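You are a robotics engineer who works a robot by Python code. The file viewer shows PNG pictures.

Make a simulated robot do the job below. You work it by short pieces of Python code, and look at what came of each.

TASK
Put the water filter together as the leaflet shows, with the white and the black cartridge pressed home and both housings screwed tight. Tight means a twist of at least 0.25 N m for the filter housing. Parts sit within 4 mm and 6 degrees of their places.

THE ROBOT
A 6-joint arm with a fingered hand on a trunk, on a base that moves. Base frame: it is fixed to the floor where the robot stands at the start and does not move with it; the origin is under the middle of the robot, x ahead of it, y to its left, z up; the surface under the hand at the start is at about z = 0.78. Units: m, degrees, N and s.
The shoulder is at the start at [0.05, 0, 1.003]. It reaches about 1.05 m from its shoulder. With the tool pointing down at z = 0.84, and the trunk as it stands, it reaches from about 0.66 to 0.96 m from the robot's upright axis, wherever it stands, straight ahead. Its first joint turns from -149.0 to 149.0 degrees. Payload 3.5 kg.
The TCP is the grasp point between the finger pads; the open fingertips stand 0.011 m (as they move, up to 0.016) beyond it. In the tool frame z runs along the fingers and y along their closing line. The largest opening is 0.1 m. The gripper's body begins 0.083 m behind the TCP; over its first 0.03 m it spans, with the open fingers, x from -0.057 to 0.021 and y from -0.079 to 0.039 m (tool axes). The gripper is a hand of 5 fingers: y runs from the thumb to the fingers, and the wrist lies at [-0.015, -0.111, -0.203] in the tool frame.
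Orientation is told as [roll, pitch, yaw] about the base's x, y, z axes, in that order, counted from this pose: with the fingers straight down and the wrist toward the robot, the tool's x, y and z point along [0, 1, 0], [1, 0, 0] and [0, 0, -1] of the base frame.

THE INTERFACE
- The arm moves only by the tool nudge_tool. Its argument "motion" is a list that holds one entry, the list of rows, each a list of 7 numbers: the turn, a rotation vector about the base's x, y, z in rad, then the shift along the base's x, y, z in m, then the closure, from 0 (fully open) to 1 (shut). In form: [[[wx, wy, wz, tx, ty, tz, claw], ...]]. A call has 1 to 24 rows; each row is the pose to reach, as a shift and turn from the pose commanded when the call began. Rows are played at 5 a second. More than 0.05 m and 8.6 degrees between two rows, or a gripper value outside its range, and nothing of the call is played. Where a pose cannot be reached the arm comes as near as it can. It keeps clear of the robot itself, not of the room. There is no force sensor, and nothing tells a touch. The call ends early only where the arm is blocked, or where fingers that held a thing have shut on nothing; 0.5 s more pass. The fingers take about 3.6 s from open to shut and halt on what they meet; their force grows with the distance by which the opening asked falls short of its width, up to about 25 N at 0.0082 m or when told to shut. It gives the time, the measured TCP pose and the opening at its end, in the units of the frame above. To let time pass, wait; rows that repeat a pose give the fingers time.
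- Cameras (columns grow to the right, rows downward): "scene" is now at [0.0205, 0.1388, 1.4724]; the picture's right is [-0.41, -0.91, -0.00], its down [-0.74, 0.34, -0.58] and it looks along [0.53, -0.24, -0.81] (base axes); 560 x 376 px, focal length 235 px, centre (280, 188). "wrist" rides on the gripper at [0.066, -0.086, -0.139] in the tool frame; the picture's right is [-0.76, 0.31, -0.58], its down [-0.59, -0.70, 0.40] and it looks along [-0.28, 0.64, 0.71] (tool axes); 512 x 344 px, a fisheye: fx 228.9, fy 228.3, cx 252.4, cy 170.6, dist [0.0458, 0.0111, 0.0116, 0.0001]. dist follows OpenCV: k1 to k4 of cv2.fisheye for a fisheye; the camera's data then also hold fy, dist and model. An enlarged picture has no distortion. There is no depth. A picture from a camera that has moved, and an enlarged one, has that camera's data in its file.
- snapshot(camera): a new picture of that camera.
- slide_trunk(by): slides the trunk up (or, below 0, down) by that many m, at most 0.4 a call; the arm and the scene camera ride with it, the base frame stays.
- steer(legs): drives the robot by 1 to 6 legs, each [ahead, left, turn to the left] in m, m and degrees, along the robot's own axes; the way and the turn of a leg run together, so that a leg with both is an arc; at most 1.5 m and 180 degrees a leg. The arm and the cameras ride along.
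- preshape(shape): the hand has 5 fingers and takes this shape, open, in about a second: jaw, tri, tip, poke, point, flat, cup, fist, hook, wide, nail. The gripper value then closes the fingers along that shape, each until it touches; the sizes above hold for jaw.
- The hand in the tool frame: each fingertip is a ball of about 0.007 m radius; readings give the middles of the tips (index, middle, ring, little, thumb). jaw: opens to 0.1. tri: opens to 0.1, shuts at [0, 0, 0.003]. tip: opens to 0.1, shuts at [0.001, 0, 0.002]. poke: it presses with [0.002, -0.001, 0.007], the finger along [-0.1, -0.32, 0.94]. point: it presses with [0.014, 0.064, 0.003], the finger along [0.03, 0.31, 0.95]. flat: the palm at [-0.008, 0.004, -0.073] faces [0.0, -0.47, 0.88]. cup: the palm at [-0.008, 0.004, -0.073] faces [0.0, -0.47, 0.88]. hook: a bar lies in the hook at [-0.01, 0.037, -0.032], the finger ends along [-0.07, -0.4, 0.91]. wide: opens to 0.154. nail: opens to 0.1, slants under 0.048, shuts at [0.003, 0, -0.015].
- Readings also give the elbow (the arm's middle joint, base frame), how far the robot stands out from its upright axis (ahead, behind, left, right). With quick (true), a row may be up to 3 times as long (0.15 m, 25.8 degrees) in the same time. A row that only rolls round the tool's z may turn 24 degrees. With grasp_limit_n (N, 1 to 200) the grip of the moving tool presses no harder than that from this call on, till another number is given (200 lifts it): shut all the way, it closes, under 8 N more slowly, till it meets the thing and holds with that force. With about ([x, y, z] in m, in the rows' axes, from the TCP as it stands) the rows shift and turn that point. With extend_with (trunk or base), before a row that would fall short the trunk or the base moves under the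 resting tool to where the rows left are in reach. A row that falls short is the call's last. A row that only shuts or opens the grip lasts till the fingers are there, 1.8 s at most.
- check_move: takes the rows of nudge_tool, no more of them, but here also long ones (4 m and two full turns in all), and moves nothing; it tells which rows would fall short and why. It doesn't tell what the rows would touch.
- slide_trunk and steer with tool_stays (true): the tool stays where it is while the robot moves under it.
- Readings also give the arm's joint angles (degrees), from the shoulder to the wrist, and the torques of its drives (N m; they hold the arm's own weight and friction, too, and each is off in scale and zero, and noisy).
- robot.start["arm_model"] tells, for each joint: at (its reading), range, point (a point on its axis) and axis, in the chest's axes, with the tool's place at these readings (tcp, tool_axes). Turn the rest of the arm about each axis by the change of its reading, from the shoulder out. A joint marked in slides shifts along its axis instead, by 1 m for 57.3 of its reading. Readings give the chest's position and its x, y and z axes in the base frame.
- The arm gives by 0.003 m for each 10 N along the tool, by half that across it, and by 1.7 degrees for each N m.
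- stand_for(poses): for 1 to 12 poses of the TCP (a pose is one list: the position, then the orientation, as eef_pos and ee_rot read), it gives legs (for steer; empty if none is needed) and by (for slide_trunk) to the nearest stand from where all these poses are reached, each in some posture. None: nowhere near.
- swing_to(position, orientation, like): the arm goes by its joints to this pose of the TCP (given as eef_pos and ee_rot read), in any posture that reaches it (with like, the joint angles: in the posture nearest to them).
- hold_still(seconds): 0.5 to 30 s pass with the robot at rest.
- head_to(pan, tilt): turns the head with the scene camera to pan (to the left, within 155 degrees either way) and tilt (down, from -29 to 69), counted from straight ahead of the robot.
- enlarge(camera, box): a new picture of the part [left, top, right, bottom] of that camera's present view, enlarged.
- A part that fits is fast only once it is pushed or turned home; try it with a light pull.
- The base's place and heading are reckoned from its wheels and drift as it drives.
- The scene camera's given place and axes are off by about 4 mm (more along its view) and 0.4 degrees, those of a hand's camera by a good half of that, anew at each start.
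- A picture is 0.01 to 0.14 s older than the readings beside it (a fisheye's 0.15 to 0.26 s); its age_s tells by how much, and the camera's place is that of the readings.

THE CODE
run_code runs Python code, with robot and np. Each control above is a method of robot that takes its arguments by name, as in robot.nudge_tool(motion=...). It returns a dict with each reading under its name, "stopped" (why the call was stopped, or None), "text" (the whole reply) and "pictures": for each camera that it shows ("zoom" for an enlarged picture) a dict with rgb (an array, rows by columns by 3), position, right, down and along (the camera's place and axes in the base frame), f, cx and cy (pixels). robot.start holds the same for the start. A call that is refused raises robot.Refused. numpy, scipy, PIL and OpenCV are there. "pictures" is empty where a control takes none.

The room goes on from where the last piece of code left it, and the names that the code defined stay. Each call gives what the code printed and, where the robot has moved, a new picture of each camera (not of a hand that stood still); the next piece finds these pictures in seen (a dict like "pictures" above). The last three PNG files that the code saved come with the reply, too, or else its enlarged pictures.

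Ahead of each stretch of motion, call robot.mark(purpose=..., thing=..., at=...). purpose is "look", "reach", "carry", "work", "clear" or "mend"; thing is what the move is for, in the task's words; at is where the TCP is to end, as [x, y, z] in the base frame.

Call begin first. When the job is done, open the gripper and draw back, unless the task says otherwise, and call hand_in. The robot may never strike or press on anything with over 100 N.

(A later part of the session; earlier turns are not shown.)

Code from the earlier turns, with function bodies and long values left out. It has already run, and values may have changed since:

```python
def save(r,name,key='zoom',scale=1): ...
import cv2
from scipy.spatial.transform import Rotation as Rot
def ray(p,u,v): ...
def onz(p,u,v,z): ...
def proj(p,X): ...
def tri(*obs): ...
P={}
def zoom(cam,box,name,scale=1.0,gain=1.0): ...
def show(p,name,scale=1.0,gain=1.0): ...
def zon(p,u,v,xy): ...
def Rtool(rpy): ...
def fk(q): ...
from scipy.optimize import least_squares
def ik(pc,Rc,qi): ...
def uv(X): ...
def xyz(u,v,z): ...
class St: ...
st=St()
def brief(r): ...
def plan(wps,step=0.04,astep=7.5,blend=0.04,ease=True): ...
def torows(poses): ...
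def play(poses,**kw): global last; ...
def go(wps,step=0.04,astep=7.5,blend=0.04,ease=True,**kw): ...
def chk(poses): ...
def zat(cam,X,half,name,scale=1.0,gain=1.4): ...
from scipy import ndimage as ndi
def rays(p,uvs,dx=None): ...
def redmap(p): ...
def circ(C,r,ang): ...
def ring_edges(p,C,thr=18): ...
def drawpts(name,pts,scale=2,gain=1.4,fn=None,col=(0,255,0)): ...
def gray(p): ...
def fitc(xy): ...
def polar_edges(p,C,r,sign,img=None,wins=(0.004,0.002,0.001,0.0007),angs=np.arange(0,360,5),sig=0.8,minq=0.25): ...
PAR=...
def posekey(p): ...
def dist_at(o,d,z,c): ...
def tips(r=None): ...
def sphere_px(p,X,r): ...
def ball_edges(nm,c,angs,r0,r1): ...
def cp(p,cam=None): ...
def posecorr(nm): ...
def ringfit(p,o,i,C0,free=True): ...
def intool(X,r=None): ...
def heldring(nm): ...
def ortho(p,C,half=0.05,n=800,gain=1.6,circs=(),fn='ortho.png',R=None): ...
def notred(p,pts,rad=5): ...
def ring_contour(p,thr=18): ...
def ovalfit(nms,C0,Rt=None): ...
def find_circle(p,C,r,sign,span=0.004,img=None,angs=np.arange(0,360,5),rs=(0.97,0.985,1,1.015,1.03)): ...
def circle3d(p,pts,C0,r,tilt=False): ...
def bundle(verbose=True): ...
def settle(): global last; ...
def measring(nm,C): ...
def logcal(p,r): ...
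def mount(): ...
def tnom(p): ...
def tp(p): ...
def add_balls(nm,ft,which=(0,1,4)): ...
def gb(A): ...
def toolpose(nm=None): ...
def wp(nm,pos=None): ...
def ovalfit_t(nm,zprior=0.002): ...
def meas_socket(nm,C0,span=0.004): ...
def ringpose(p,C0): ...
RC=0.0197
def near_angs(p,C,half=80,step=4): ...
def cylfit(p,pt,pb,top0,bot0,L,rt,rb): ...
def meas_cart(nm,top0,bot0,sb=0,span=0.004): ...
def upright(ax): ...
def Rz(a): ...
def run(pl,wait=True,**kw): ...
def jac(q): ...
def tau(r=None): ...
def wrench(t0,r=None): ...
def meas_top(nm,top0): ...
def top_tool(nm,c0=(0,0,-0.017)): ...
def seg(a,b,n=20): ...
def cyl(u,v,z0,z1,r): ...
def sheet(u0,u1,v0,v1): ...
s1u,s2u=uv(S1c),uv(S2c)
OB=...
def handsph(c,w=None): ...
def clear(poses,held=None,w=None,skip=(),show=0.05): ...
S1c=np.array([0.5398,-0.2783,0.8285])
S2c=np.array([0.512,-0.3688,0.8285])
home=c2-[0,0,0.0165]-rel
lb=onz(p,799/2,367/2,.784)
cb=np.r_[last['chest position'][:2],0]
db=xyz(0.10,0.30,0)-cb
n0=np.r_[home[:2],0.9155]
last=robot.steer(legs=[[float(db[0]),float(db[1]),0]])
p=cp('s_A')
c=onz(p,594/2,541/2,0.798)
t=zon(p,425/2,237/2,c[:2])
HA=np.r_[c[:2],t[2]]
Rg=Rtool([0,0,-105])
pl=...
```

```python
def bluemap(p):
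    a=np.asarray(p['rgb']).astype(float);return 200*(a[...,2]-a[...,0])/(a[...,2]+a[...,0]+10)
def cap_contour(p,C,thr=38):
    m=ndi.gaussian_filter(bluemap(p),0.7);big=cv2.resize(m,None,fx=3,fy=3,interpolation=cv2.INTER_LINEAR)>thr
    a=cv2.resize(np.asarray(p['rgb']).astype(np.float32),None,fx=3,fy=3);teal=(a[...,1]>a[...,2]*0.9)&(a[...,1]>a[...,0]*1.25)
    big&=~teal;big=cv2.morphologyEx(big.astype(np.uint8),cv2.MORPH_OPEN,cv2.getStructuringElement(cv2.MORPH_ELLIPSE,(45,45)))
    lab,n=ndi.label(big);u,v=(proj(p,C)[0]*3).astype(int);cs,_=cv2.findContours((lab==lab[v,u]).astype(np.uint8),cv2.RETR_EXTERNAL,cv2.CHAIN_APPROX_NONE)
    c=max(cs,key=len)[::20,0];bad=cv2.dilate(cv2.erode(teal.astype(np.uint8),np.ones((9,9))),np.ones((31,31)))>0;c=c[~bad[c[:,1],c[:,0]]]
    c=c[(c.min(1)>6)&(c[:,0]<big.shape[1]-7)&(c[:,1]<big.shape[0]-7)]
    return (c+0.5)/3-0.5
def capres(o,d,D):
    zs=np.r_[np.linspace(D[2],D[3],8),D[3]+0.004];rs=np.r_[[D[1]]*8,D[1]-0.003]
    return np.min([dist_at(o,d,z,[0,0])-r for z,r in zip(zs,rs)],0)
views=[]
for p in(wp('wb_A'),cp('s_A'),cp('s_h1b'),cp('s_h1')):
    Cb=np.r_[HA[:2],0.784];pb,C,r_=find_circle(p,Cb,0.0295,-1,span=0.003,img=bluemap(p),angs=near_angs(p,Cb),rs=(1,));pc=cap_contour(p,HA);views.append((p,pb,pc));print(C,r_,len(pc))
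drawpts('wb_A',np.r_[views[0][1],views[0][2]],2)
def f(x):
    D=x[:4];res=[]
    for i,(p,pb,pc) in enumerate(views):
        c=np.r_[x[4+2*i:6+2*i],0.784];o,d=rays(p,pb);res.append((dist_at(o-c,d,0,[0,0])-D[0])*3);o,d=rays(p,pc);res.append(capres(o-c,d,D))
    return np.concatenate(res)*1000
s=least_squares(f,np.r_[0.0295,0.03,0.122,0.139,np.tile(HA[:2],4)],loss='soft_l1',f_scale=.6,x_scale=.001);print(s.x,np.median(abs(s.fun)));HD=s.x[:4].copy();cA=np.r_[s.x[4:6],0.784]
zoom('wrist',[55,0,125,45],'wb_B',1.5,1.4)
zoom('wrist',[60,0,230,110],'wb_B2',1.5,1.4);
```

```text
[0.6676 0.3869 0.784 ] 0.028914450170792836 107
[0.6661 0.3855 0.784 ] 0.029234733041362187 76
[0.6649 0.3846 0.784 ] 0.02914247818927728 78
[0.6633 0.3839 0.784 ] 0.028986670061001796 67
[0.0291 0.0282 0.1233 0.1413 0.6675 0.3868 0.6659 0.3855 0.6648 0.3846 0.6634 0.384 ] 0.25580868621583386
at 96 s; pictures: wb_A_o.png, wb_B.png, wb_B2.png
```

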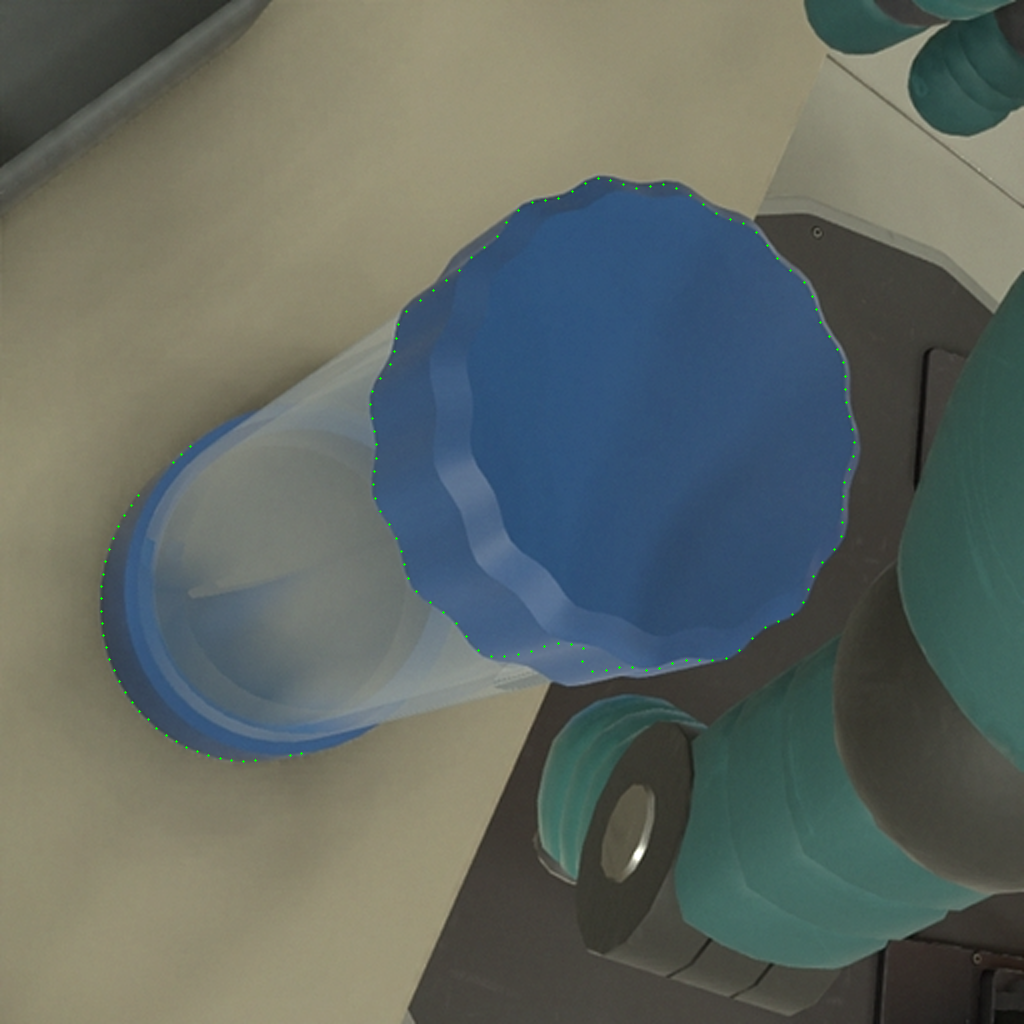

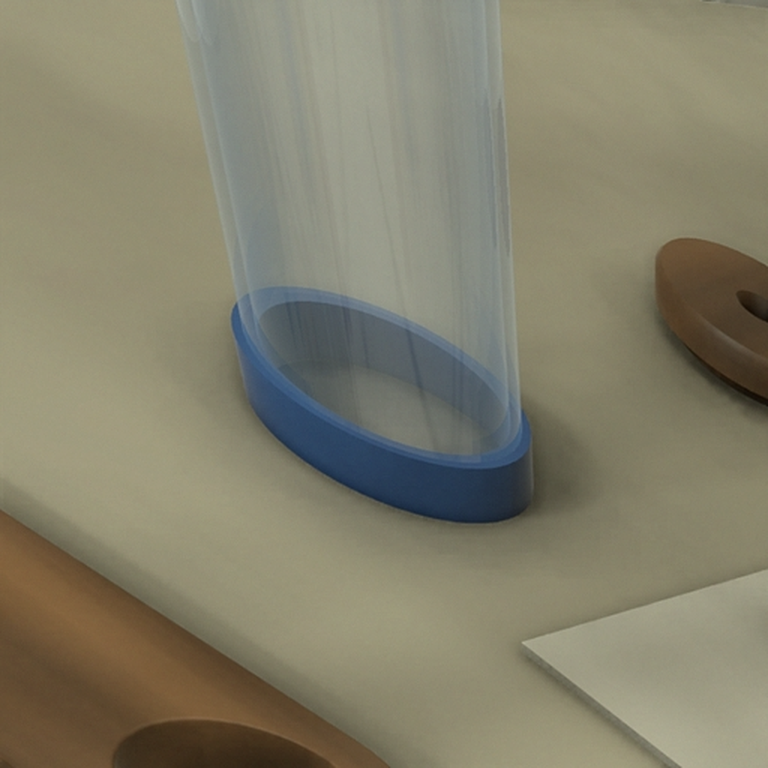

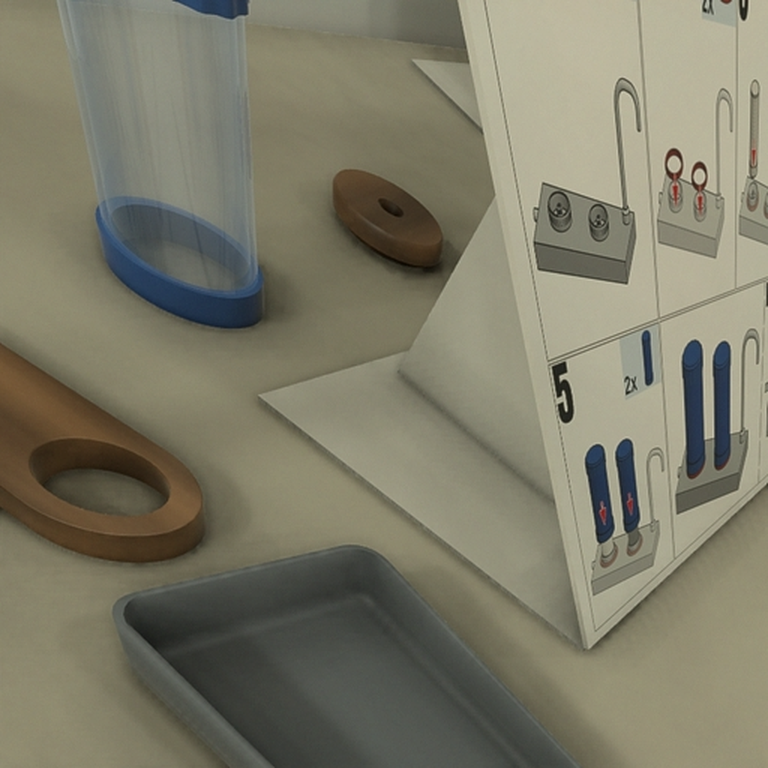

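```python
p=wp('wb_B');cB=onz(p,381/1.5,378/1.5,0.798);print('B',cB,uv(cB))
Cb=np.r_[cB[:2],0.784];pb,cB,r_=find_circle(p,Cb,0.0291,-1,span=0.004,img=bluemap(p),angs=near_angs(p,Cb),rs=(1,));print(cB,r_,uv(cB))
g=np.r_[cA[:2],0.9185]-st.R@np.array([-0.0003,-0.0005,0])
robot.mark(purpose='reach',thing='filter housing',at=g.tolist())
run(plan([(g,None,0.30)],step=0.02)+[(g,st.R,0.36),(g,st.R,1.0)])
print(last['fingertips'])
def meas_house(nm,bot0,span=0.004,thr=33):
    p=wp(nm);pb,C,r_=find_circle(p,bot0,HD[0],-1,span=span,img=bluemap(p),angs=near_angs(p,bot0,75),rs=(1,))
    a=np.asarray(p['rgb']).astype(float);teal=ndi.binary_dilation(ndi.binary_erosion((a[...,1]>a[...,2]*0.9)&(a[...,1]>a[...,0]*1.25),iterations=2),iterations=7);pb=pb[~teal[pb[:,1].round().astype(int),pb[:,0].round().astype(int)]]
    pc=cap_contour(p,bot0+[0,0,0.135],thr);ob,db_=rays(p,pb);oc,dc=rays(p,pc)
    def f(x):
        R=Rot.from_rotvec([x[3],x[4],0]).as_matrix()
        return np.r_[(dist_at(R.T@(ob-x[:3]),db_@R,0,[0,0])-HD[0])*3,capres(R.T@(oc-x[:3]),dc@R,HD),(x[2]-bot0[2])*1.0]*1000
    s=least_squares(f,np.r_[bot0,0,0],loss='soft_l1',f_scale=.6,x_scale=[.001]*3+[.01]*2)
    ax=Rot.from_rotvec([s.x[3],s.x[4],0]).apply([0,0,1]);print('housing bottom',s.x[:3],'top',s.x[:3]+0.144*ax,'tilt',np.degrees(s.x[3:]).round(2),'n',len(pb),len(pc),'med',np.median(abs(s.fun)).round(3),'bottom-tcp',s.x[:3]-st.p)
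    drawpts(nm,np.r_[pb,pc],2,fn='house.png');return s.x[:3],ax
zat('wrist',g-[0,0,0.03],70,'wc_A',1);logcal(P['wc_A'],last)
b,ax=meas_house('wc_A',cA)
```

```text
B [0.9847 0.0651 0.798 ] [0.9256 0.3421 0.798 ]
[0.9825 0.0657 0.784 ] 0.029011743351945785 [0.9233 0.342  0.784 ]
n 5 ok True min [ -28.    81.1    0.     1.7  -27.7 -108.9  129.7] max [ -28.    84.     0.     1.9  -27.3 -106.3  131.1]
t 98.6 pos [0.6675, 0.3868, 0.9184] rot [-0.1, 0.0, -105.2] w 0.0529 stopped None
 q [-27.9, 81.2, 0.0, 2.0, -27.2, -106.5, 131.0] tau [0.94, 15.03, -0.47, -5.12, -0.65, -0.21, 0.12]  meas-cmd mm [-0.2  0.6 -0.1] deg [ 0.   0.1 -0.2]
t 99.1 pos [0.6676, 0.3868, 0.9185] rot [-0.1, 0.0, -105.2] w 0.052 stopped None
 q [-27.8, 81.2, 0.0, 2.0, -27.2, -106.5, 131.0] tau [0.8, 14.47, -0.19, -5.0, -0.66, -0.11, 0.11]  meas-cmd mm [-0.1  0.6  0. ] deg [ 0.   0.1 -0.2]
[[0.0087, 0.0339, 0.0045], [-0.0087, 0.0335, 0.0027], [-0.0226, -0.0203, -0.0529], [-0.0321, -0.0174, -0.0624], [0.0003, -0.0336, 0.0035]]
housing bottom [0.6677 0.3845 0.7813] top [0.6678 0.3853 0.9253] tilt [-0.35  0.04] n 33 49 med 0.223 bottom-tcp [ 0.     -0.0017 -0.1372]
at 99 s; pictures: scene, wrist, wc_A.png, house.png
```

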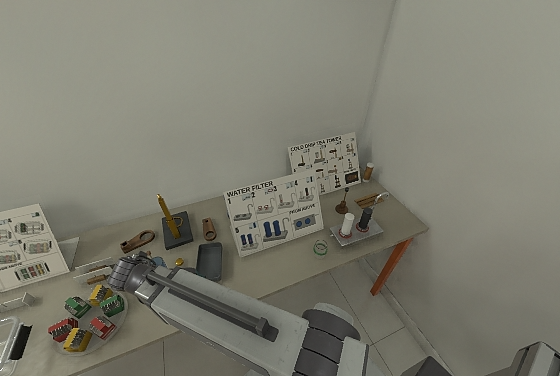

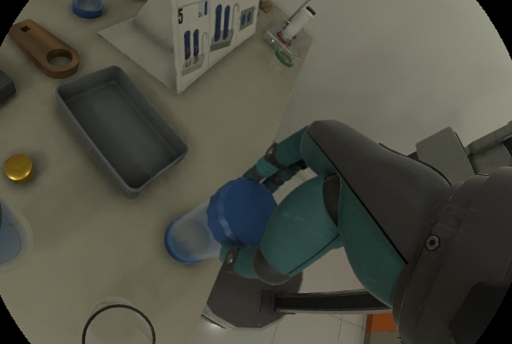

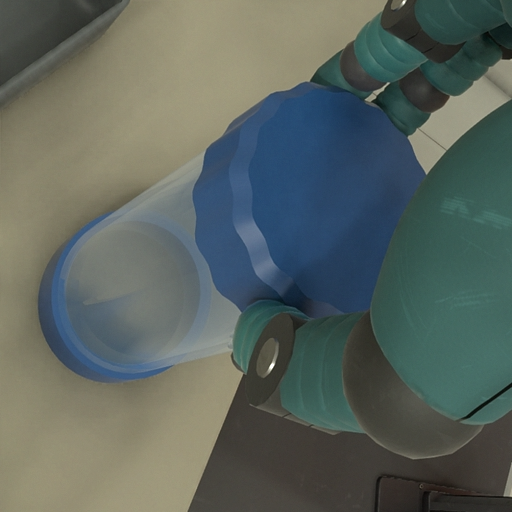

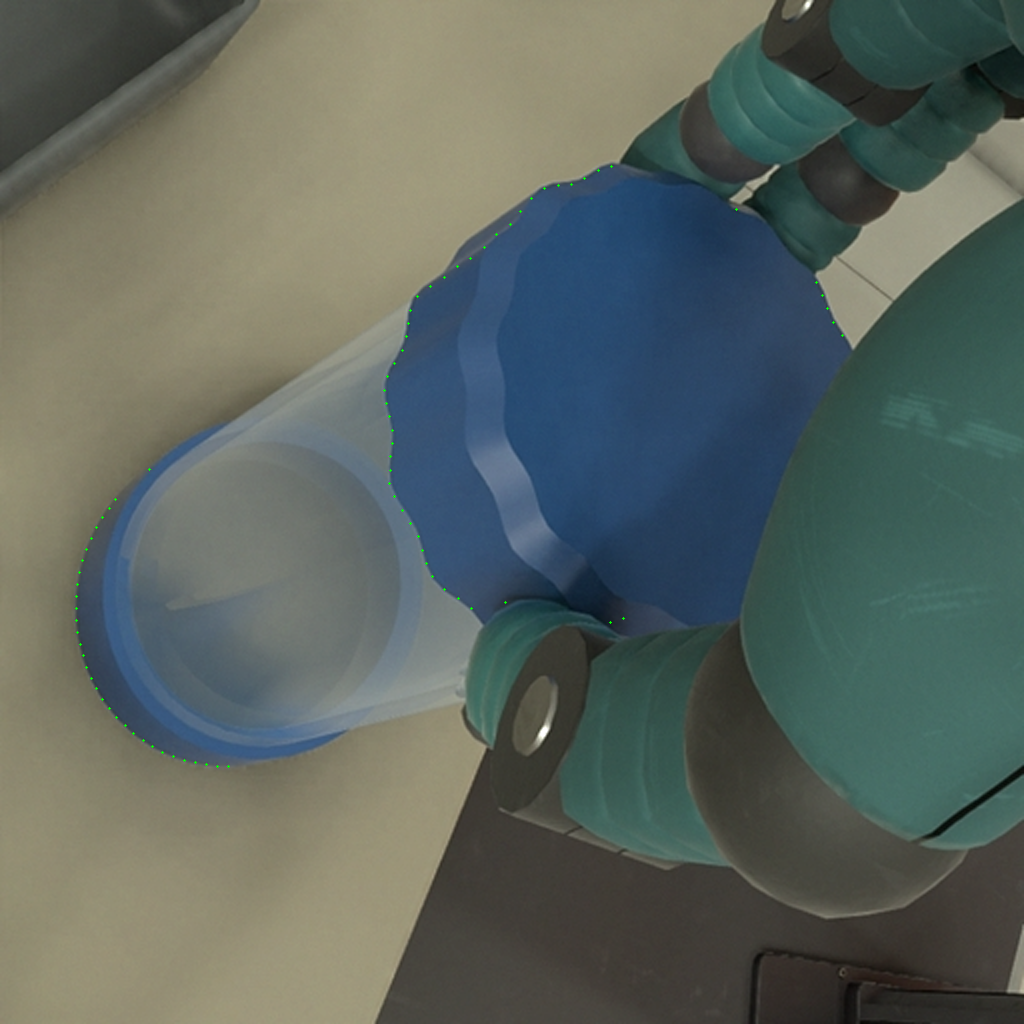

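```python
p=wp('wc_A');pb,C,r_=find_circle(p,cA,0.0291,-1,span=0.003,img=bluemap(p),angs=near_angs(p,cA),rs=(1,));print(C,r_)
views=views[:4]+[(p,pb,cap_contour(p,HA,33))];views[0]=(views[0][0],views[0][1],cap_contour(views[0][0],HA,33))
s=least_squares(f,np.r_[HD,np.tile(HA[:2],5)],loss='cauchy',f_scale=.6,x_scale=.001);print(s.x,np.median(abs(s.fun)));HD=s.x[:4].copy()
for nm in('wb_A','wc_A'):
    p=wp(nm)
    print(nm,'collar inner',find_circle(p,np.r_[cA[:2],0.798],0.0248,1,span=0.003,img=bluemap(p),rs=(0.98,1,1.02))[1:])
print('scene collar inner',find_circle(cp('s_A'),np.r_[cA[:2],0.798],0.0248,1,span=0.003,img=bluemap(P['s_A']),rs=(0.98,1,1.02))[1:])
b,ax=meas_house('wc_A',cA)
dr=np.array([0.003,0.0005,0]);S1n,S2n=S1c+dr,S2c+dr
for k in('white','black','tap','needle','leaf','leaf2','post','resv','jar','glass'): OB[k]=OB[k]+uv(dr)
q=np.array([60,85,0,10,-34,-90,90.])
for y in range(-210,101,15):
    g=np.r_[S2n[:2],0.951];q=ik(g-np.array(last['chest position']),Rtool([0,0,y]),q);print(y,q.round(0),end=' ');clear([(g,Rtool([0,0,y]),0.3)],skip=('black',),show=0.03)
```

```text
[0.6686 0.3852 0.784 ] 0.028724258052047487
[0.029  0.0284 0.1234 0.1409 0.6675 0.3868 0.6659 0.3855 0.6648 0.3846 0.6634 0.384  0.6684 0.385 ] 0.2679912056300221
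wb_A collar inner (array([0.6705, 0.3899, 0.798 ]), np.float64(0.024000984905063767))
wc_A collar inner (array([0.6681, 0.3847, 0.798 ]), np.float64(0.024582061715320746))
scene collar inner (array([0.6666, 0.3855, 0.798 ]), np.float64(0.024655201610062724))
housing bottom [0.6678 0.3845 0.7816] top [0.6677 0.3855 0.9256] tilt [-0.37 -0.03] n 33 49 med 0.223 bottom-tcp [ 0.0001 -0.0017 -0.1369]
-210 [  60.   86.    0.   17.  -20. -118.  145.] clearance {}
-195 [  59.   86.    0.   16.  -27. -113.  132.] clearance {}
-180 [  57.   86.    0.   14.  -32. -106.  119.] clearance {}
-165 [ 57.  86.   0.  13. -35. -98. 107.] clearance {}
-150 [ 57.  86.   0.  11. -37. -89.  95.] clearance {}
-135 [ 57.  86.   0.   9. -37. -79.  83.] clearance {}
-120 [ 58.  86.   0.   8. -34. -70.  69.] clearance {'tap': (0.027, 0, 16)}
-105 [ 60.  85.   0.   7. -29. -61.  54.] clearance {'tap': (0.018, 0, 16), 'white': (0.029, 0, 12)}
-90 [ 63.  85.   0.   6. -20. -53.  35.] clearance {'tap': (0.015, 0, 16)}
-75 [ 66.  85.   0.   6.  -7. -49.  12.] clearance {'tap': (0.016, 0, 20)}
-60 [ 68.  85.   0.   6.   7. -49. -11.] clearance {'tap': (0.017, 0, 20)}
-45 [ 71.  85.   0.   7.  19. -53. -33.] clearance {'tap': (0.024, 0, 20)}
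-30 [ 73.  86.   0.   8.  28. -60. -52.] clearance {}
-15 [ 75.  86.   0.   9.  34. -69. -67.] clearance {}
0 [ 75.  86.   0.  11.  37. -78. -81.] clearance {}
15 [ 75.  86.   0.  12.  37. -87. -92.] clearance {}
30 [  75.   86.    0.   14.   36.  -96. -104.] clearance {}
45 [  73.   86.    0.   15.   33. -104. -115.] clearance {}
60 [  72.   86.    0.   17.   29. -111. -128.] clearance {'white': (0.029, 0, 15)}
75 [  70.   87.    0.   18.   23. -116. -140.] clearance {'tap': (0.021, 0, 13)}
90 [  68.   87.    0.   18.   15. -121. -154.] clearance {'tap': (0.014, 0, 13), 'white': (0.029, 0, 19)}
at 99 s; pictures: house.png
```

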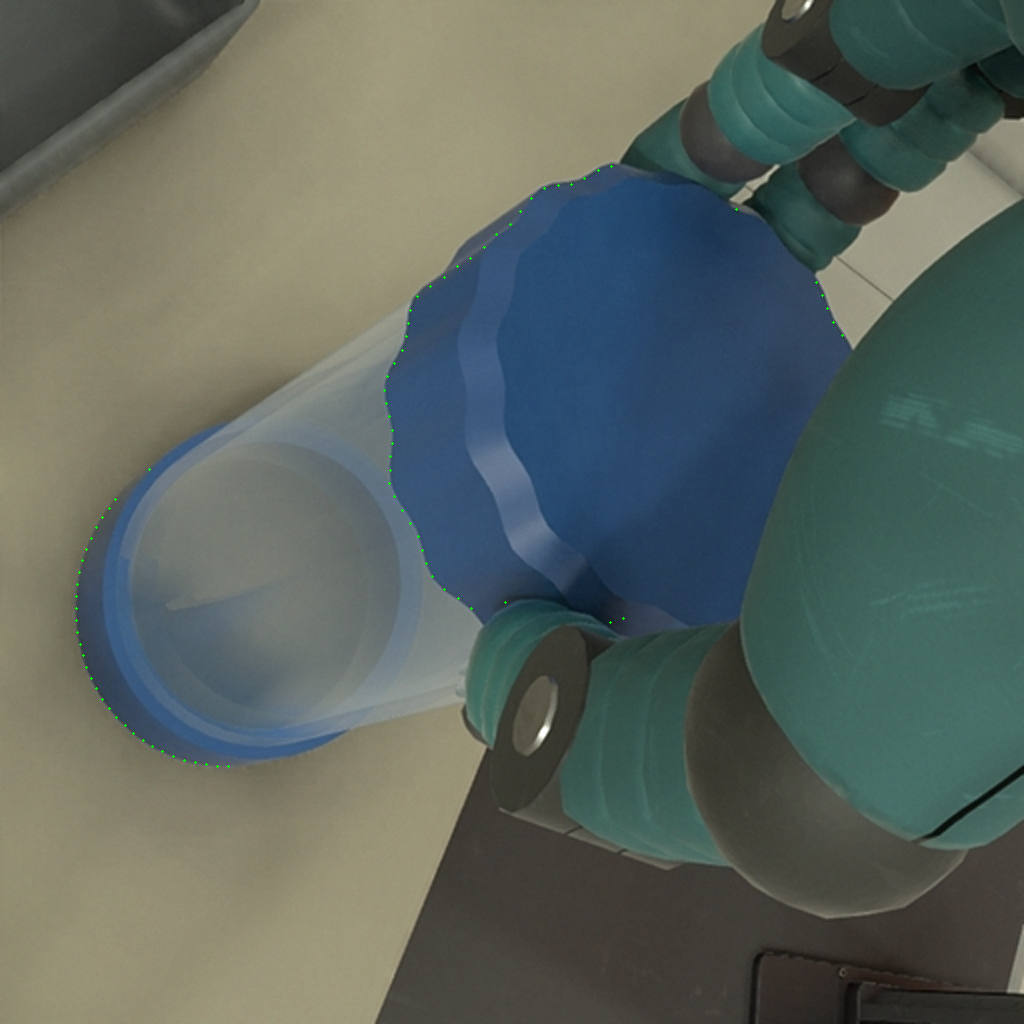

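```python
def meas_house(nm,bot0,span=0.004,thr=33):
    p=wp(nm);pb,C,r_=find_circle(p,bot0,HD[0],-1,span=span,img=bluemap(p),angs=near_angs(p,bot0,75),rs=(1,))
    a=np.asarray(p['rgb']).astype(float);teal=ndi.binary_dilation(ndi.binary_erosion((a[...,1]>a[...,2]*0.9)&(a[...,1]>a[...,0]*1.25),iterations=2),iterations=7);pb=pb[~teal[pb[:,1].round().astype(int),pb[:,0].round().astype(int)]]
    pc=cap_contour(p,bot0+[0,0,0.135],thr);ob,db_=rays(p,pb);oc,dc=rays(p,pc)
    def f(x):
        R=Rot.from_rotvec([x[3],x[4],0]).as_matrix()
        return np.r_[(dist_at(R.T@(ob-x[:3]),db_@R,0,[0,0])-HD[0])*3,capres(R.T@(oc-x[:3]),dc@R,HD),np.full(6,x[2]-bot0[2])]*1000
    s=least_squares(f,np.r_[bot0,0,0],loss='soft_l1',f_scale=.6,x_scale=[.001]*3+[.01]*2)
    ax=Rot.from_rotvec([s.x[3],s.x[4],0]).apply([0,0,1]);print('housing bottom',s.x[:3],'top',s.x[:3]+0.144*ax,'tilt',np.degrees(s.x[3:]).round(2),'n',len(pb),len(pc),'med',np.median(abs(s.fun)).round(3),'bottom-tcp',s.x[:3]-st.p)
    drawpts(nm,np.r_[pb,pc],2,fn='house.png');return s.x[:3],ax
b,ax=meas_house('wc_A',cA)
dR=Rz(130)@upright(ax);Rn=dR@st.R;rel=dR@(b-st.p)
hov=np.r_[S2n[:2],0.948]-rel
pl=plan([(st.p+[0,0,0.05],None,None),(xyz(0.58,0.50,1.02),Rz(-124)@Rn,None),(xyz(0.68,0.35,1.08),Rz(-113)@Rn,None),(xyz(0.705,0.07,1.11),Rz(-62)@Rn,None),(hov+[0,0,0.03],Rn,None),(hov,None,None)],step=0.04,astep=8.2,blend=0.025)
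chk(pl);assert clear(pl,(-0.01,0.135,0.029),0.055,skip=('black',))>0.012
robot.mark(purpose='carry',thing='filter housing',at=(np.r_[S2n[:2],0.825]-rel).tolist())
run(pl)
zat('wrist',st.p-[0,0,0.04],72,'wd_A',1);logcal(P['wd_A'],last)
b,ax=meas_house('wd_A',st.p+rel)
zat('wrist',np.r_[S2n[:2],0.88],34,'wd_s2',1.5)
zat('scene',np.r_[S2n[:2],0.93],45,'s_d2',1.5);
```

```text
housing bottom [0.6682 0.3848 0.7836] top [0.6685 0.3866 0.9276] tilt [-0.71  0.12] n 33 49 med 0.28 bottom-tcp [ 0.0006 -0.0013 -0.1349]
n 25 ok False min [ -28.    83.5    0.    -0.6  -36.6 -110.7  -93.7] max [ 74.5 102.7   0.   13.8  36.8 -66.6 129.9]
clearance {'leaf': (0.046, 14, 52), 'tap': (0.035, 24, 52), 'white': (0.031, 20, 52)}
n 25 ok False min [ -28.    83.5    0.    -0.6  -36.6 -110.7  -93.7] max [ 74.5 102.7   0.   13.8  36.8 -66.6 129.9]
Traceback (most recent call last):
  File "code65", line 17, in <module>
    run(pl)
    ~~~^^^^
  File "code42", line 4, in run
    assert chk(pl),'out of reach'
           ~~~^^^^
AssertionError: out of reach
at 99 s; pictures: house.png
```

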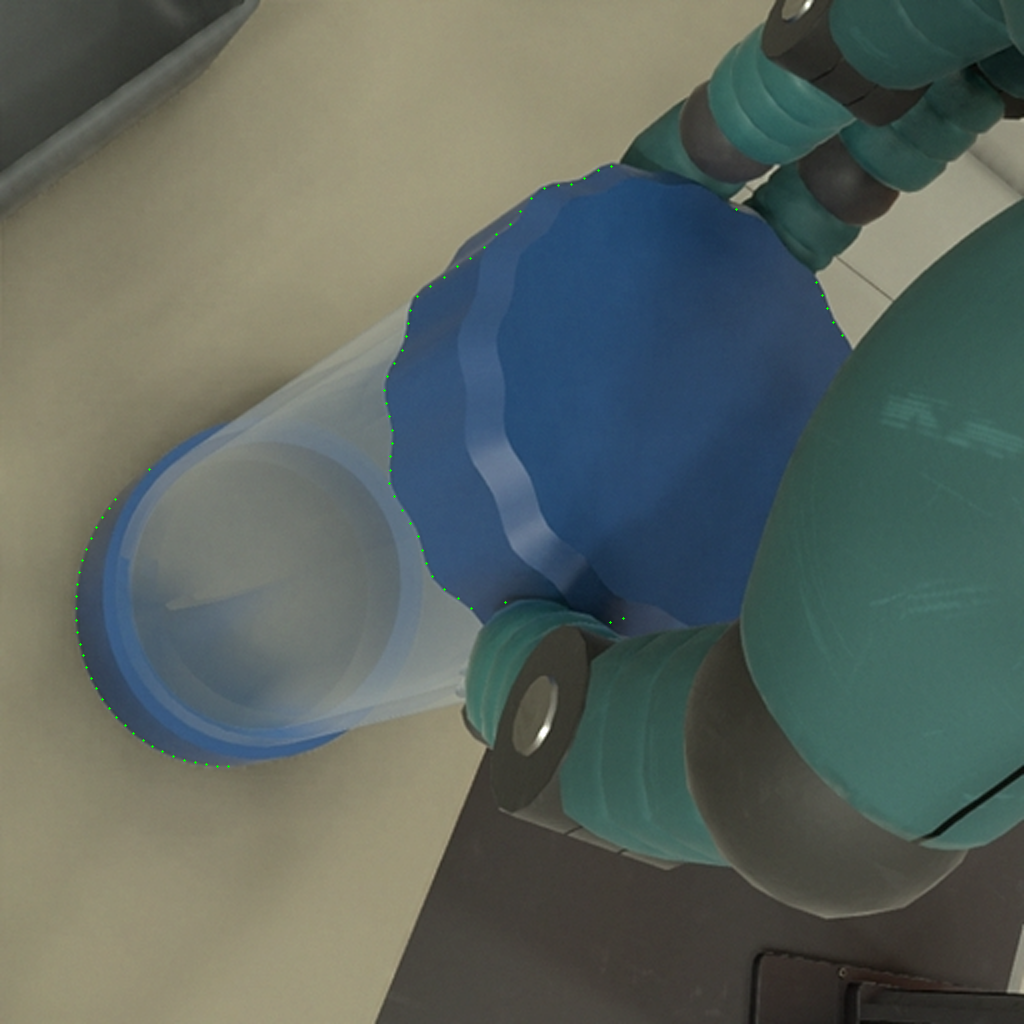

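```python
dR=Rz(122)@upright(ax);Rn=dR@st.R;rel=dR@(b-st.p)
hov=np.r_[S2n[:2],0.948]-rel
pl=plan([(st.p+[0,0,0.05],None,None),(xyz(0.59,0.50,1.02),Rz(-118)@Rn,None),(xyz(0.705,0.33,1.09),Rz(-108)@Rn,None),(xyz(0.725,0.05,1.11),Rz(-60)@Rn,None),(hov+[0,0,0.025],Rn,None),(hov,None,None)],step=0.043,astep=8.4,blend=0.022)
assert clear(pl,(-0.01,0.135,0.029),0.055,skip=('black',))>0.012
robot.mark(purpose='carry',thing='filter housing',at=(np.r_[S2n[:2],0.825]-rel).tolist())
run(pl)
zat('wrist',st.p-[0,0,0.04],72,'wd_A',1);logcal(P['wd_A'],last)
b,ax=meas_house('wd_A',st.p+rel)
zat('wrist',np.r_[S2n[:2],0.88],34,'wd_s2',1.5)
zat('scene',np.r_[S2n[:2],0.93],45,'s_d2',1.5);
```

```text
clearance {'leaf': (0.028, 14, 52), 'tap': (0.035, 23, 52), 'white': (0.029, 20, 52)}
n 24 ok True min [ -28.    83.7    0.     1.1  -36.7 -110.9  -87.4] max [ 74.8 102.2   0.   12.9  36.7 -65.9 129.8]
t 104.5 pos [0.5639, -0.3163, 1.1088] rot [0.0, 0.7, 1.9] w 0.0511 stopped None
 q [69.3, 100.0, 0.0, 9.4, 34.1, -87.3, -69.2] tau [0.47, 20.26, 0.13, 4.19, 0.82, 0.55, 0.24]  meas-cmd mm [48.2 52.6 25.9] deg [  0.1  -0.  -15.1]
clock: 104.5
eef_pos: [0.5639, -0.3163, 1.1088]
ee_rot: [0.0, 0.7, 1.9]
gripper_width: 0.0511
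shape: tri
fingertips: [[0.0087, 0.0339, 0.0045], [-0.0087, 0.0335, 0.0027], [-0.0234, -0.0185, -0.0549], [-0.0321, -0.0174, -0.0624], [0.0003, -0.0336, 0.0035]]
joint angles: [69.3, 100.0, 0.0, 9.4, 34.1, -87.3, -69.2]
joint torques: [0.47, 20.26, 0.13, 4.19, 0.82, 0.55, 0.24]
elbow: [0.4217, -0.2402, 1.2963]
out of reach, approached as far as the arm can: row 22 (row 22: the arm would meet the robot's body; short by 0.036 m and 8.0 degrees)
joints allow a turn about the tool's z of: [170.0, 0.0]
trunk travel left (down, up): [-0.696, 0.014]
robot x, y, heading: [0.1825, 0.2576, 0.1]
stands out: [0.445, 0.334, 0.31, 0.643]
chest position: [0.1822, 0.2589, 1.2008]
chest axes: [[1.0, -0.0016, 0.0013], [0.0016, 1.0, 0.0007], [-0.0013, -0.0007, 1.0]]
head pan, tilt: [-37.9, 42.0]
t 105.0 pos [0.5641, -0.3163, 1.1089] rot [0.1, 0.7, 1.9] w 0.0511 stopped None
 q [69.3, 100.0, 0.0, 9.4, 34.1, -87.4, -69.1] tau [1.3, 19.67, -0.19, 3.95, 0.8, 0.67, 0.15]  meas-cmd mm [48.4 52.6 26. ] deg [  0.2   0.  -15.1]
housing bottom [ 0.5153 -0.3663  0.948 ] top [ 0.5179 -0.3635  1.092 ] tilt [-1.11  1.04] n 36 16 med 0.171 bottom-tcp [-0.0004  0.0026 -0.1349]
at 105 s; pictures: scene, wrist, house.png, wd_s2.png, s_d2.png
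```

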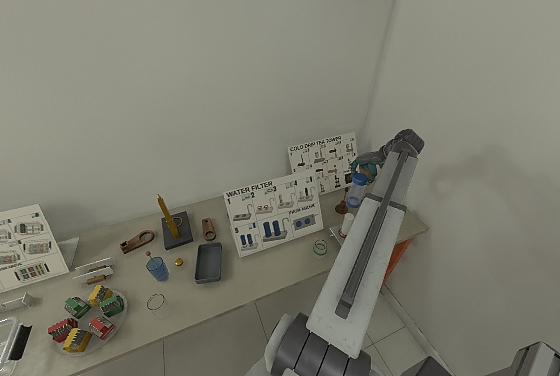

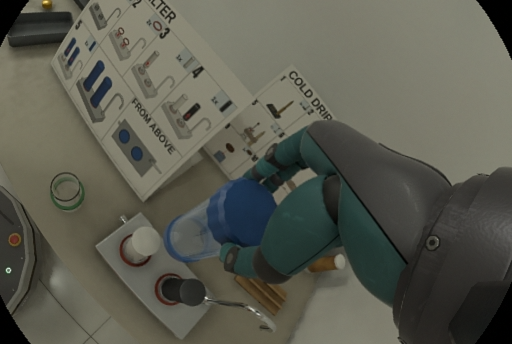

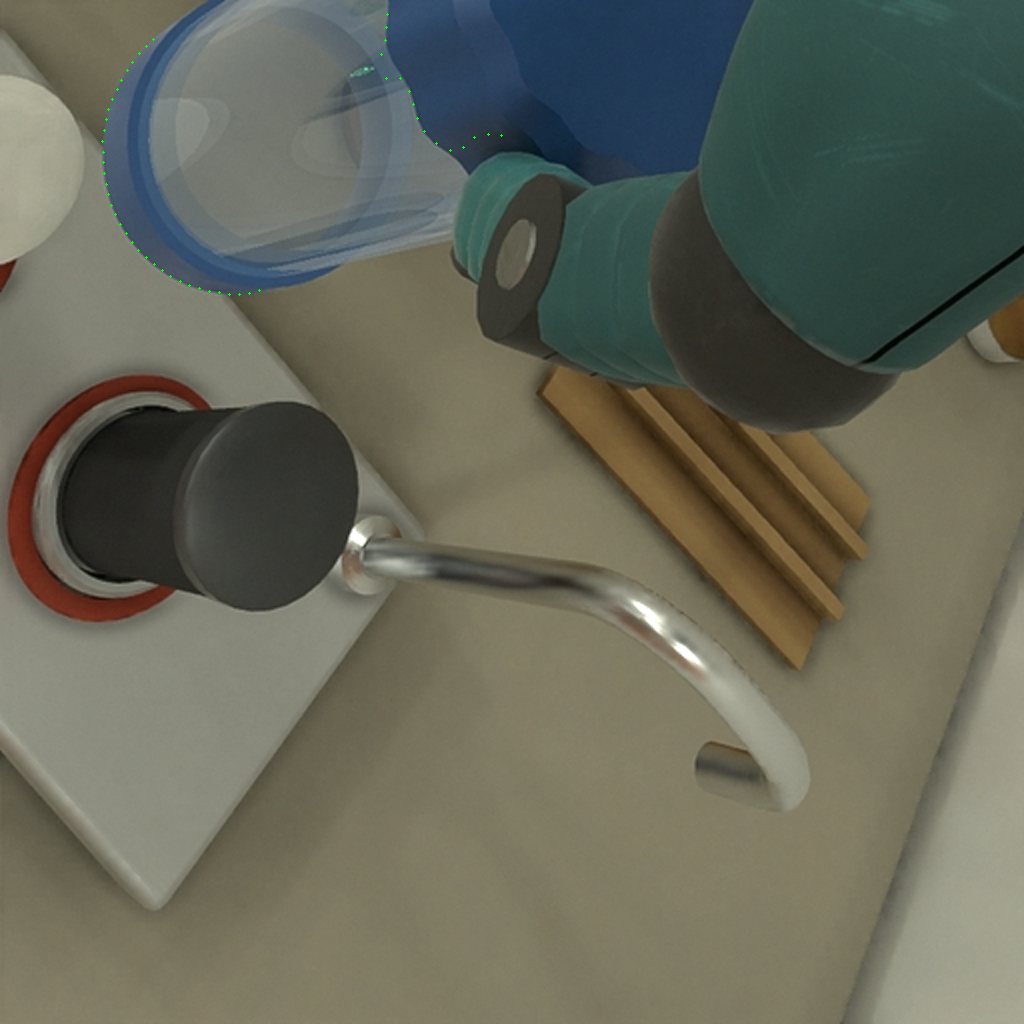

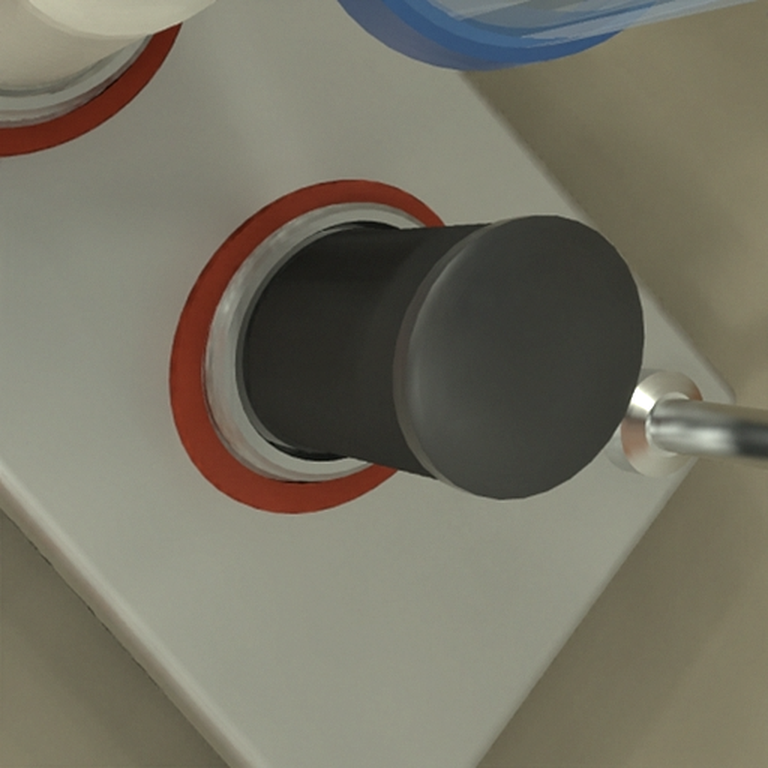

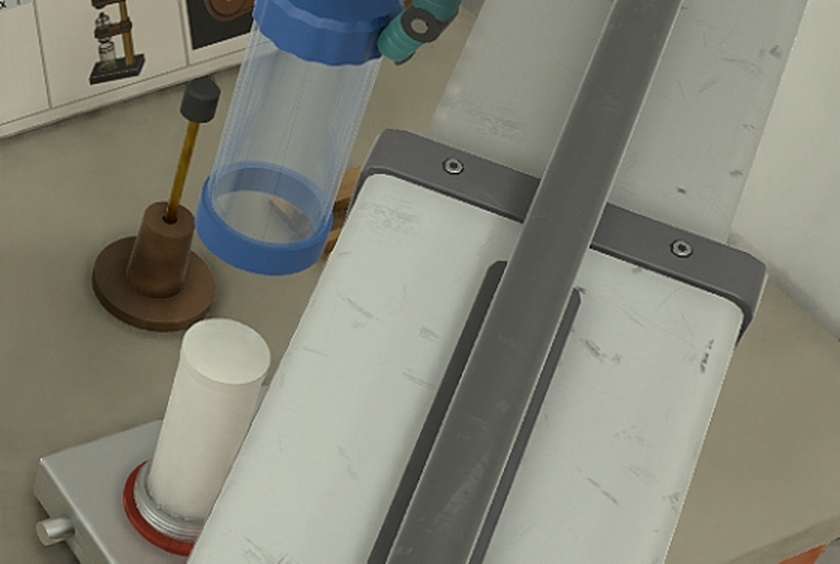

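```python
st.p=np.array(last['eef_pos']);st.R=Rtool(last['ee_rot'])
robot.mark(purpose='carry',thing='filter housing',at=(np.r_[S2n[:2],0.825]-rel).tolist())
last=robot.steer(legs=[[0,0,-15]],tool_stays=True);print(last['text'])
st.p=np.array(last['eef_pos']);st.R=Rtool(last['ee_rot'])
def chk2(poses):
    idx=np.unique(np.linspace(0,len(poses)-1,min(24,len(poses))).round().astype(int));r=robot.check_move(motion=[torows([poses[i] for i in idx])]);return r
pl=plan([(hov+[0,0,0.02],Rn,None),(hov,None,None)],step=0.03,blend=0.015)
r=chk2(pl);print(r['text']);print(r.keys());chk(pl)
```

```text
clock: 107.7
eef_pos: [0.5644, -0.3162, 1.1093]
ee_rot: [-0.1, 0.8, 2.1]
gripper_width: 0.0511
shape: tri
fingertips: [[0.0087, 0.0339, 0.0045], [-0.0087, 0.0335, 0.0027], [-0.0234, -0.0185, -0.0549], [-0.0321, -0.0174, -0.0624], [0.0003, -0.0336, 0.0035]]
joint angles: [53.7, 100.2, 0.0, 8.8, 33.8, -87.3, -68.6]
joint torques: [0.77, 19.47, 0.04, 4.49, 0.88, 0.62, 0.13]
elbow: [0.4211, -0.243, 1.2986]
trunk travel left (down, up): [-0.696, 0.014]
robot x, y, heading: [0.1867, 0.2593, -15.1]
stands out: [0.584, 0.333, 0.31, 0.56]
chest position: [0.1829, 0.2598, 1.2005]
chest axes: [[0.9654, -0.2607, 0.0009], [0.2607, 0.9654, 0.0004], [-0.001, -0.0002, 1.0]]
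head pan, tilt: [-37.9, 42.0]
would fall short: row 1, 2, 3, 4, 5 (row 1: the arm would meet the robot's body; short by 0.011 m and 2.0 degrees; no clear posture reaches the last pose from here; it does with the base -0.212 m ahead and -0.212 to the left; it does with the tool turned by [-7.0, -13.0, 0.0] degrees about the base axes; with extend_with the robot looks for a place from which the rows are in reach)
fingertips at the last pose, as now bent (base frame): [[0.543, -0.351, 1.078], [0.548, -0.368, 1.079], [0.503, -0.396, 1.137], [0.508, -0.404, 1.144], [0.483, -0.379, 1.08]]
dict_keys(['stopped', 'text', 'would fall short', 'fingertips at the last pose, as now bent (base frame)', 'pictures'])
n 5 ok True min [ 54.9  97.2   0.    9.4  34.7 -97.3 -87. ] max [ 59.4 100.    0.   12.2  36.6 -89.2 -71.9]
at 108 s; pictures: scene, wrist
```

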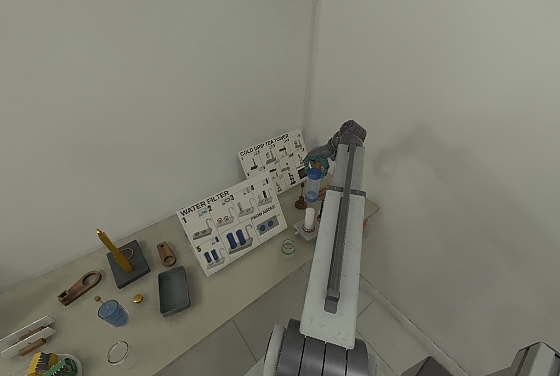

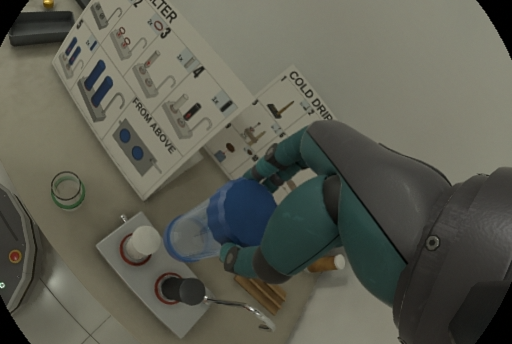

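```python
def okmove(poses):
    r=robot.check_move(motion=[torows(poses)]);return r
def yawmap(xy,zs,ys):
    for z in zs:
        out=[]
        for y in ys:
            r=okmove([(np.r_[xy,z],Rtool([0,0,-60]),st.c),(np.r_[xy,z],Rtool([0,0,y]),st.c)])
            if 'would fall short: row' not in r['text']: out.append(y)
        print(z,out)
    print(r['text'][:200])
yawmap(S2n[:2],(1.10,1.08,1.0,0.96),list(range(-200,-170,10))+list(range(-20,61,5)))
print(okmove([(np.r_[S2n[:2],1.08],Rtool([0,0,-20]),st.c)])['text'])
```

```text
1.1 [-20, -15, -10, -5, 0]
1.08 [-20, -15, -10, -5, 0]
1.0 [-20, -15, -10, -5, 0, 5, 10, 15, 20, 25, 30, 35, 40, 45, 50, 55, 60]
0.96 [-20, -15, -10, -5, 0, 5, 10, 15, 20, 25, 30, 35, 40, 45, 50, 55, 60]
every row is in reach
fingertips at the last pose, as now bent (base frame): [[0.522, -0.336, 0.955], [0.538, -0.345, 0.956], [0.524, -0.396, 1.014], [0.533, -0.399, 1.021], [0.497, -0.397, 0.956]]
every row is in reach
fingertips at the last pose, as now bent (base frame): [[0.548, -0.371, 1.075], [0.541, -0.388, 1.076], [0.488, -0.384, 1.134], [0.487, -0.393, 1.141], [0.482, -0.357, 1.076]]
at 108 s; pictures: scene, wrist
```

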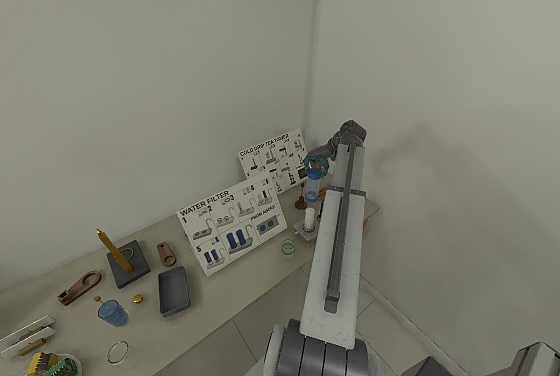

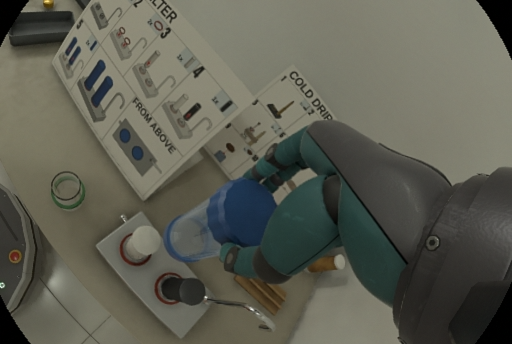

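```python
def run(pl,wait=True,**kw):
    assert chk(pl),'out of reach'
    t=chk2(pl)['text'];assert 'every row is in reach' in t,t
    r=play(pl,**kw);assert 'out of reach' not in r['text'] and not r['stopped'],'fell short'
    if wait: settle()
zat('wrist',np.r_[S2n[:2],0.88],34,'we_s2',1);zat('wrist',np.r_[S1n[:2],0.88],34,'we_s1',1);zat('wrist',st.p-[0,0,0.04],72,'we_A',1);logcal(P['we_A'],last)
def meas_post(nm,S,sign=0):
    p=wp(nm);pt,C,r_=find_circle(p,np.r_[S[:2],0.931],RC,sign,span=0.006,rs=(1,));c=circle3d(p,pt,C,RC);print(nm,'cart top',C,round(r_,4),'free z',c)
    ps,Cs,rs_=find_circle(p,np.r_[C[:2],0.8285],0.0211,1,span=0.003,angs=near_angs(p,S,90),rs=(1,));o,d=rays(p,ps)
    s=least_squares(lambda x:(dist_at(o,d,0.8285,x)-PAR['sr'][0])*1000,Cs[:2],loss='cauchy',f_scale=.2);print('   socket',s.x,len(ps));drawpts(nm,np.r_[pt,ps],1);return C,np.r_[s.x,0.8285]
t2,s2=meas_post('we_s2',S2n);t1,s1=meas_post('we_s1',S1n)
b,ax=meas_house('we_A',st.p+[0,0,-0.1349])
dR=Rz(-6)@upright(ax);Rn=dR@st.R;rel=dR@(b-st.p)
hov=np.r_[t2[:2],0.945]-rel
pl=plan([(hov+[0,0,0.022],Rn,None),(hov,None,None)],step=0.03,blend=0.012)
assert clear(pl,(-0.01,0.135,0.029),0.055,skip=('black',))>0.012
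run(pl)
zat('wrist',st.p-[0,0,0.05],72,'wf_A',1);logcal(P['wf_A'],last)
b,ax=meas_house('wf_A',st.p+rel)
zat('wrist',np.r_[S2n[:2],0.90],34,'wf_s2',1.5)
zat('scene',np.r_[S2n[:2],0.93],45,'s_f2',1.5);
```

```text
we_s2 cart top [ 0.517  -0.3689  0.931 ] 0.0197 free z [ 0.517  -0.3688  0.9313]
   socket [ 0.5169 -0.3696] 46
we_s1 cart top [ 0.5446 -0.277   0.931 ] 0.0197 free z [ 0.5444 -0.277   0.9317]
   socket [ 0.5447 -0.2791] 46
housing bottom [ 0.5639 -0.3137  0.9741] top [ 0.5639 -0.3157  1.1181] tilt [ 0.8  -0.01] n 36 46 med 0.277 bottom-tcp [-0.0005  0.0025 -0.1352]
clearance {'tap': (0.033, 4, 52), 'white': (0.032, 0, 52)}
n 5 ok True min [ 54.8  97.4   0.    9.   33.6 -87.  -70.1] max [ 59.  100.1   0.    9.9  33.9 -84.  -68.8]
t 109.1 pos [0.5153, -0.3689, 1.0812] rot [-0.9, 1.1, -4.0] w 0.0511 stopped None
 q [58.9, 97.5, 0.0, 9.7, 33.3, -84.1, -69.9] tau [0.01, 19.8, -0.08, 2.55, 0.71, 0.69, 0.13]  meas-cmd mm [-2.2  0.6  1. ] deg [ 0.   0.3 -0.1]
t 109.6 pos [0.5163, -0.3683, 1.0805] rot [-0.9, 1.1, -4.0] w 0.0498 stopped None
 q [58.9, 97.5, 0.0, 9.7, 33.3, -84.0, -69.8] tau [0.89, 20.35, -0.68, 2.68, 0.81, 0.62, 0.11]  meas-cmd mm [-1.2  1.2  0.3] deg [ 0.   0.3 -0.1]
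housing bottom [ 0.5162 -0.3686  0.9446] top [ 0.5178 -0.3688  1.0886] tilt [0.08 0.64] n 36 48 med 0.436 bottom-tcp [-0.0013  0.0009 -0.1356]
at 110 s; pictures: scene, wrist, house.png, wf_s2.png, s_f2.png
```

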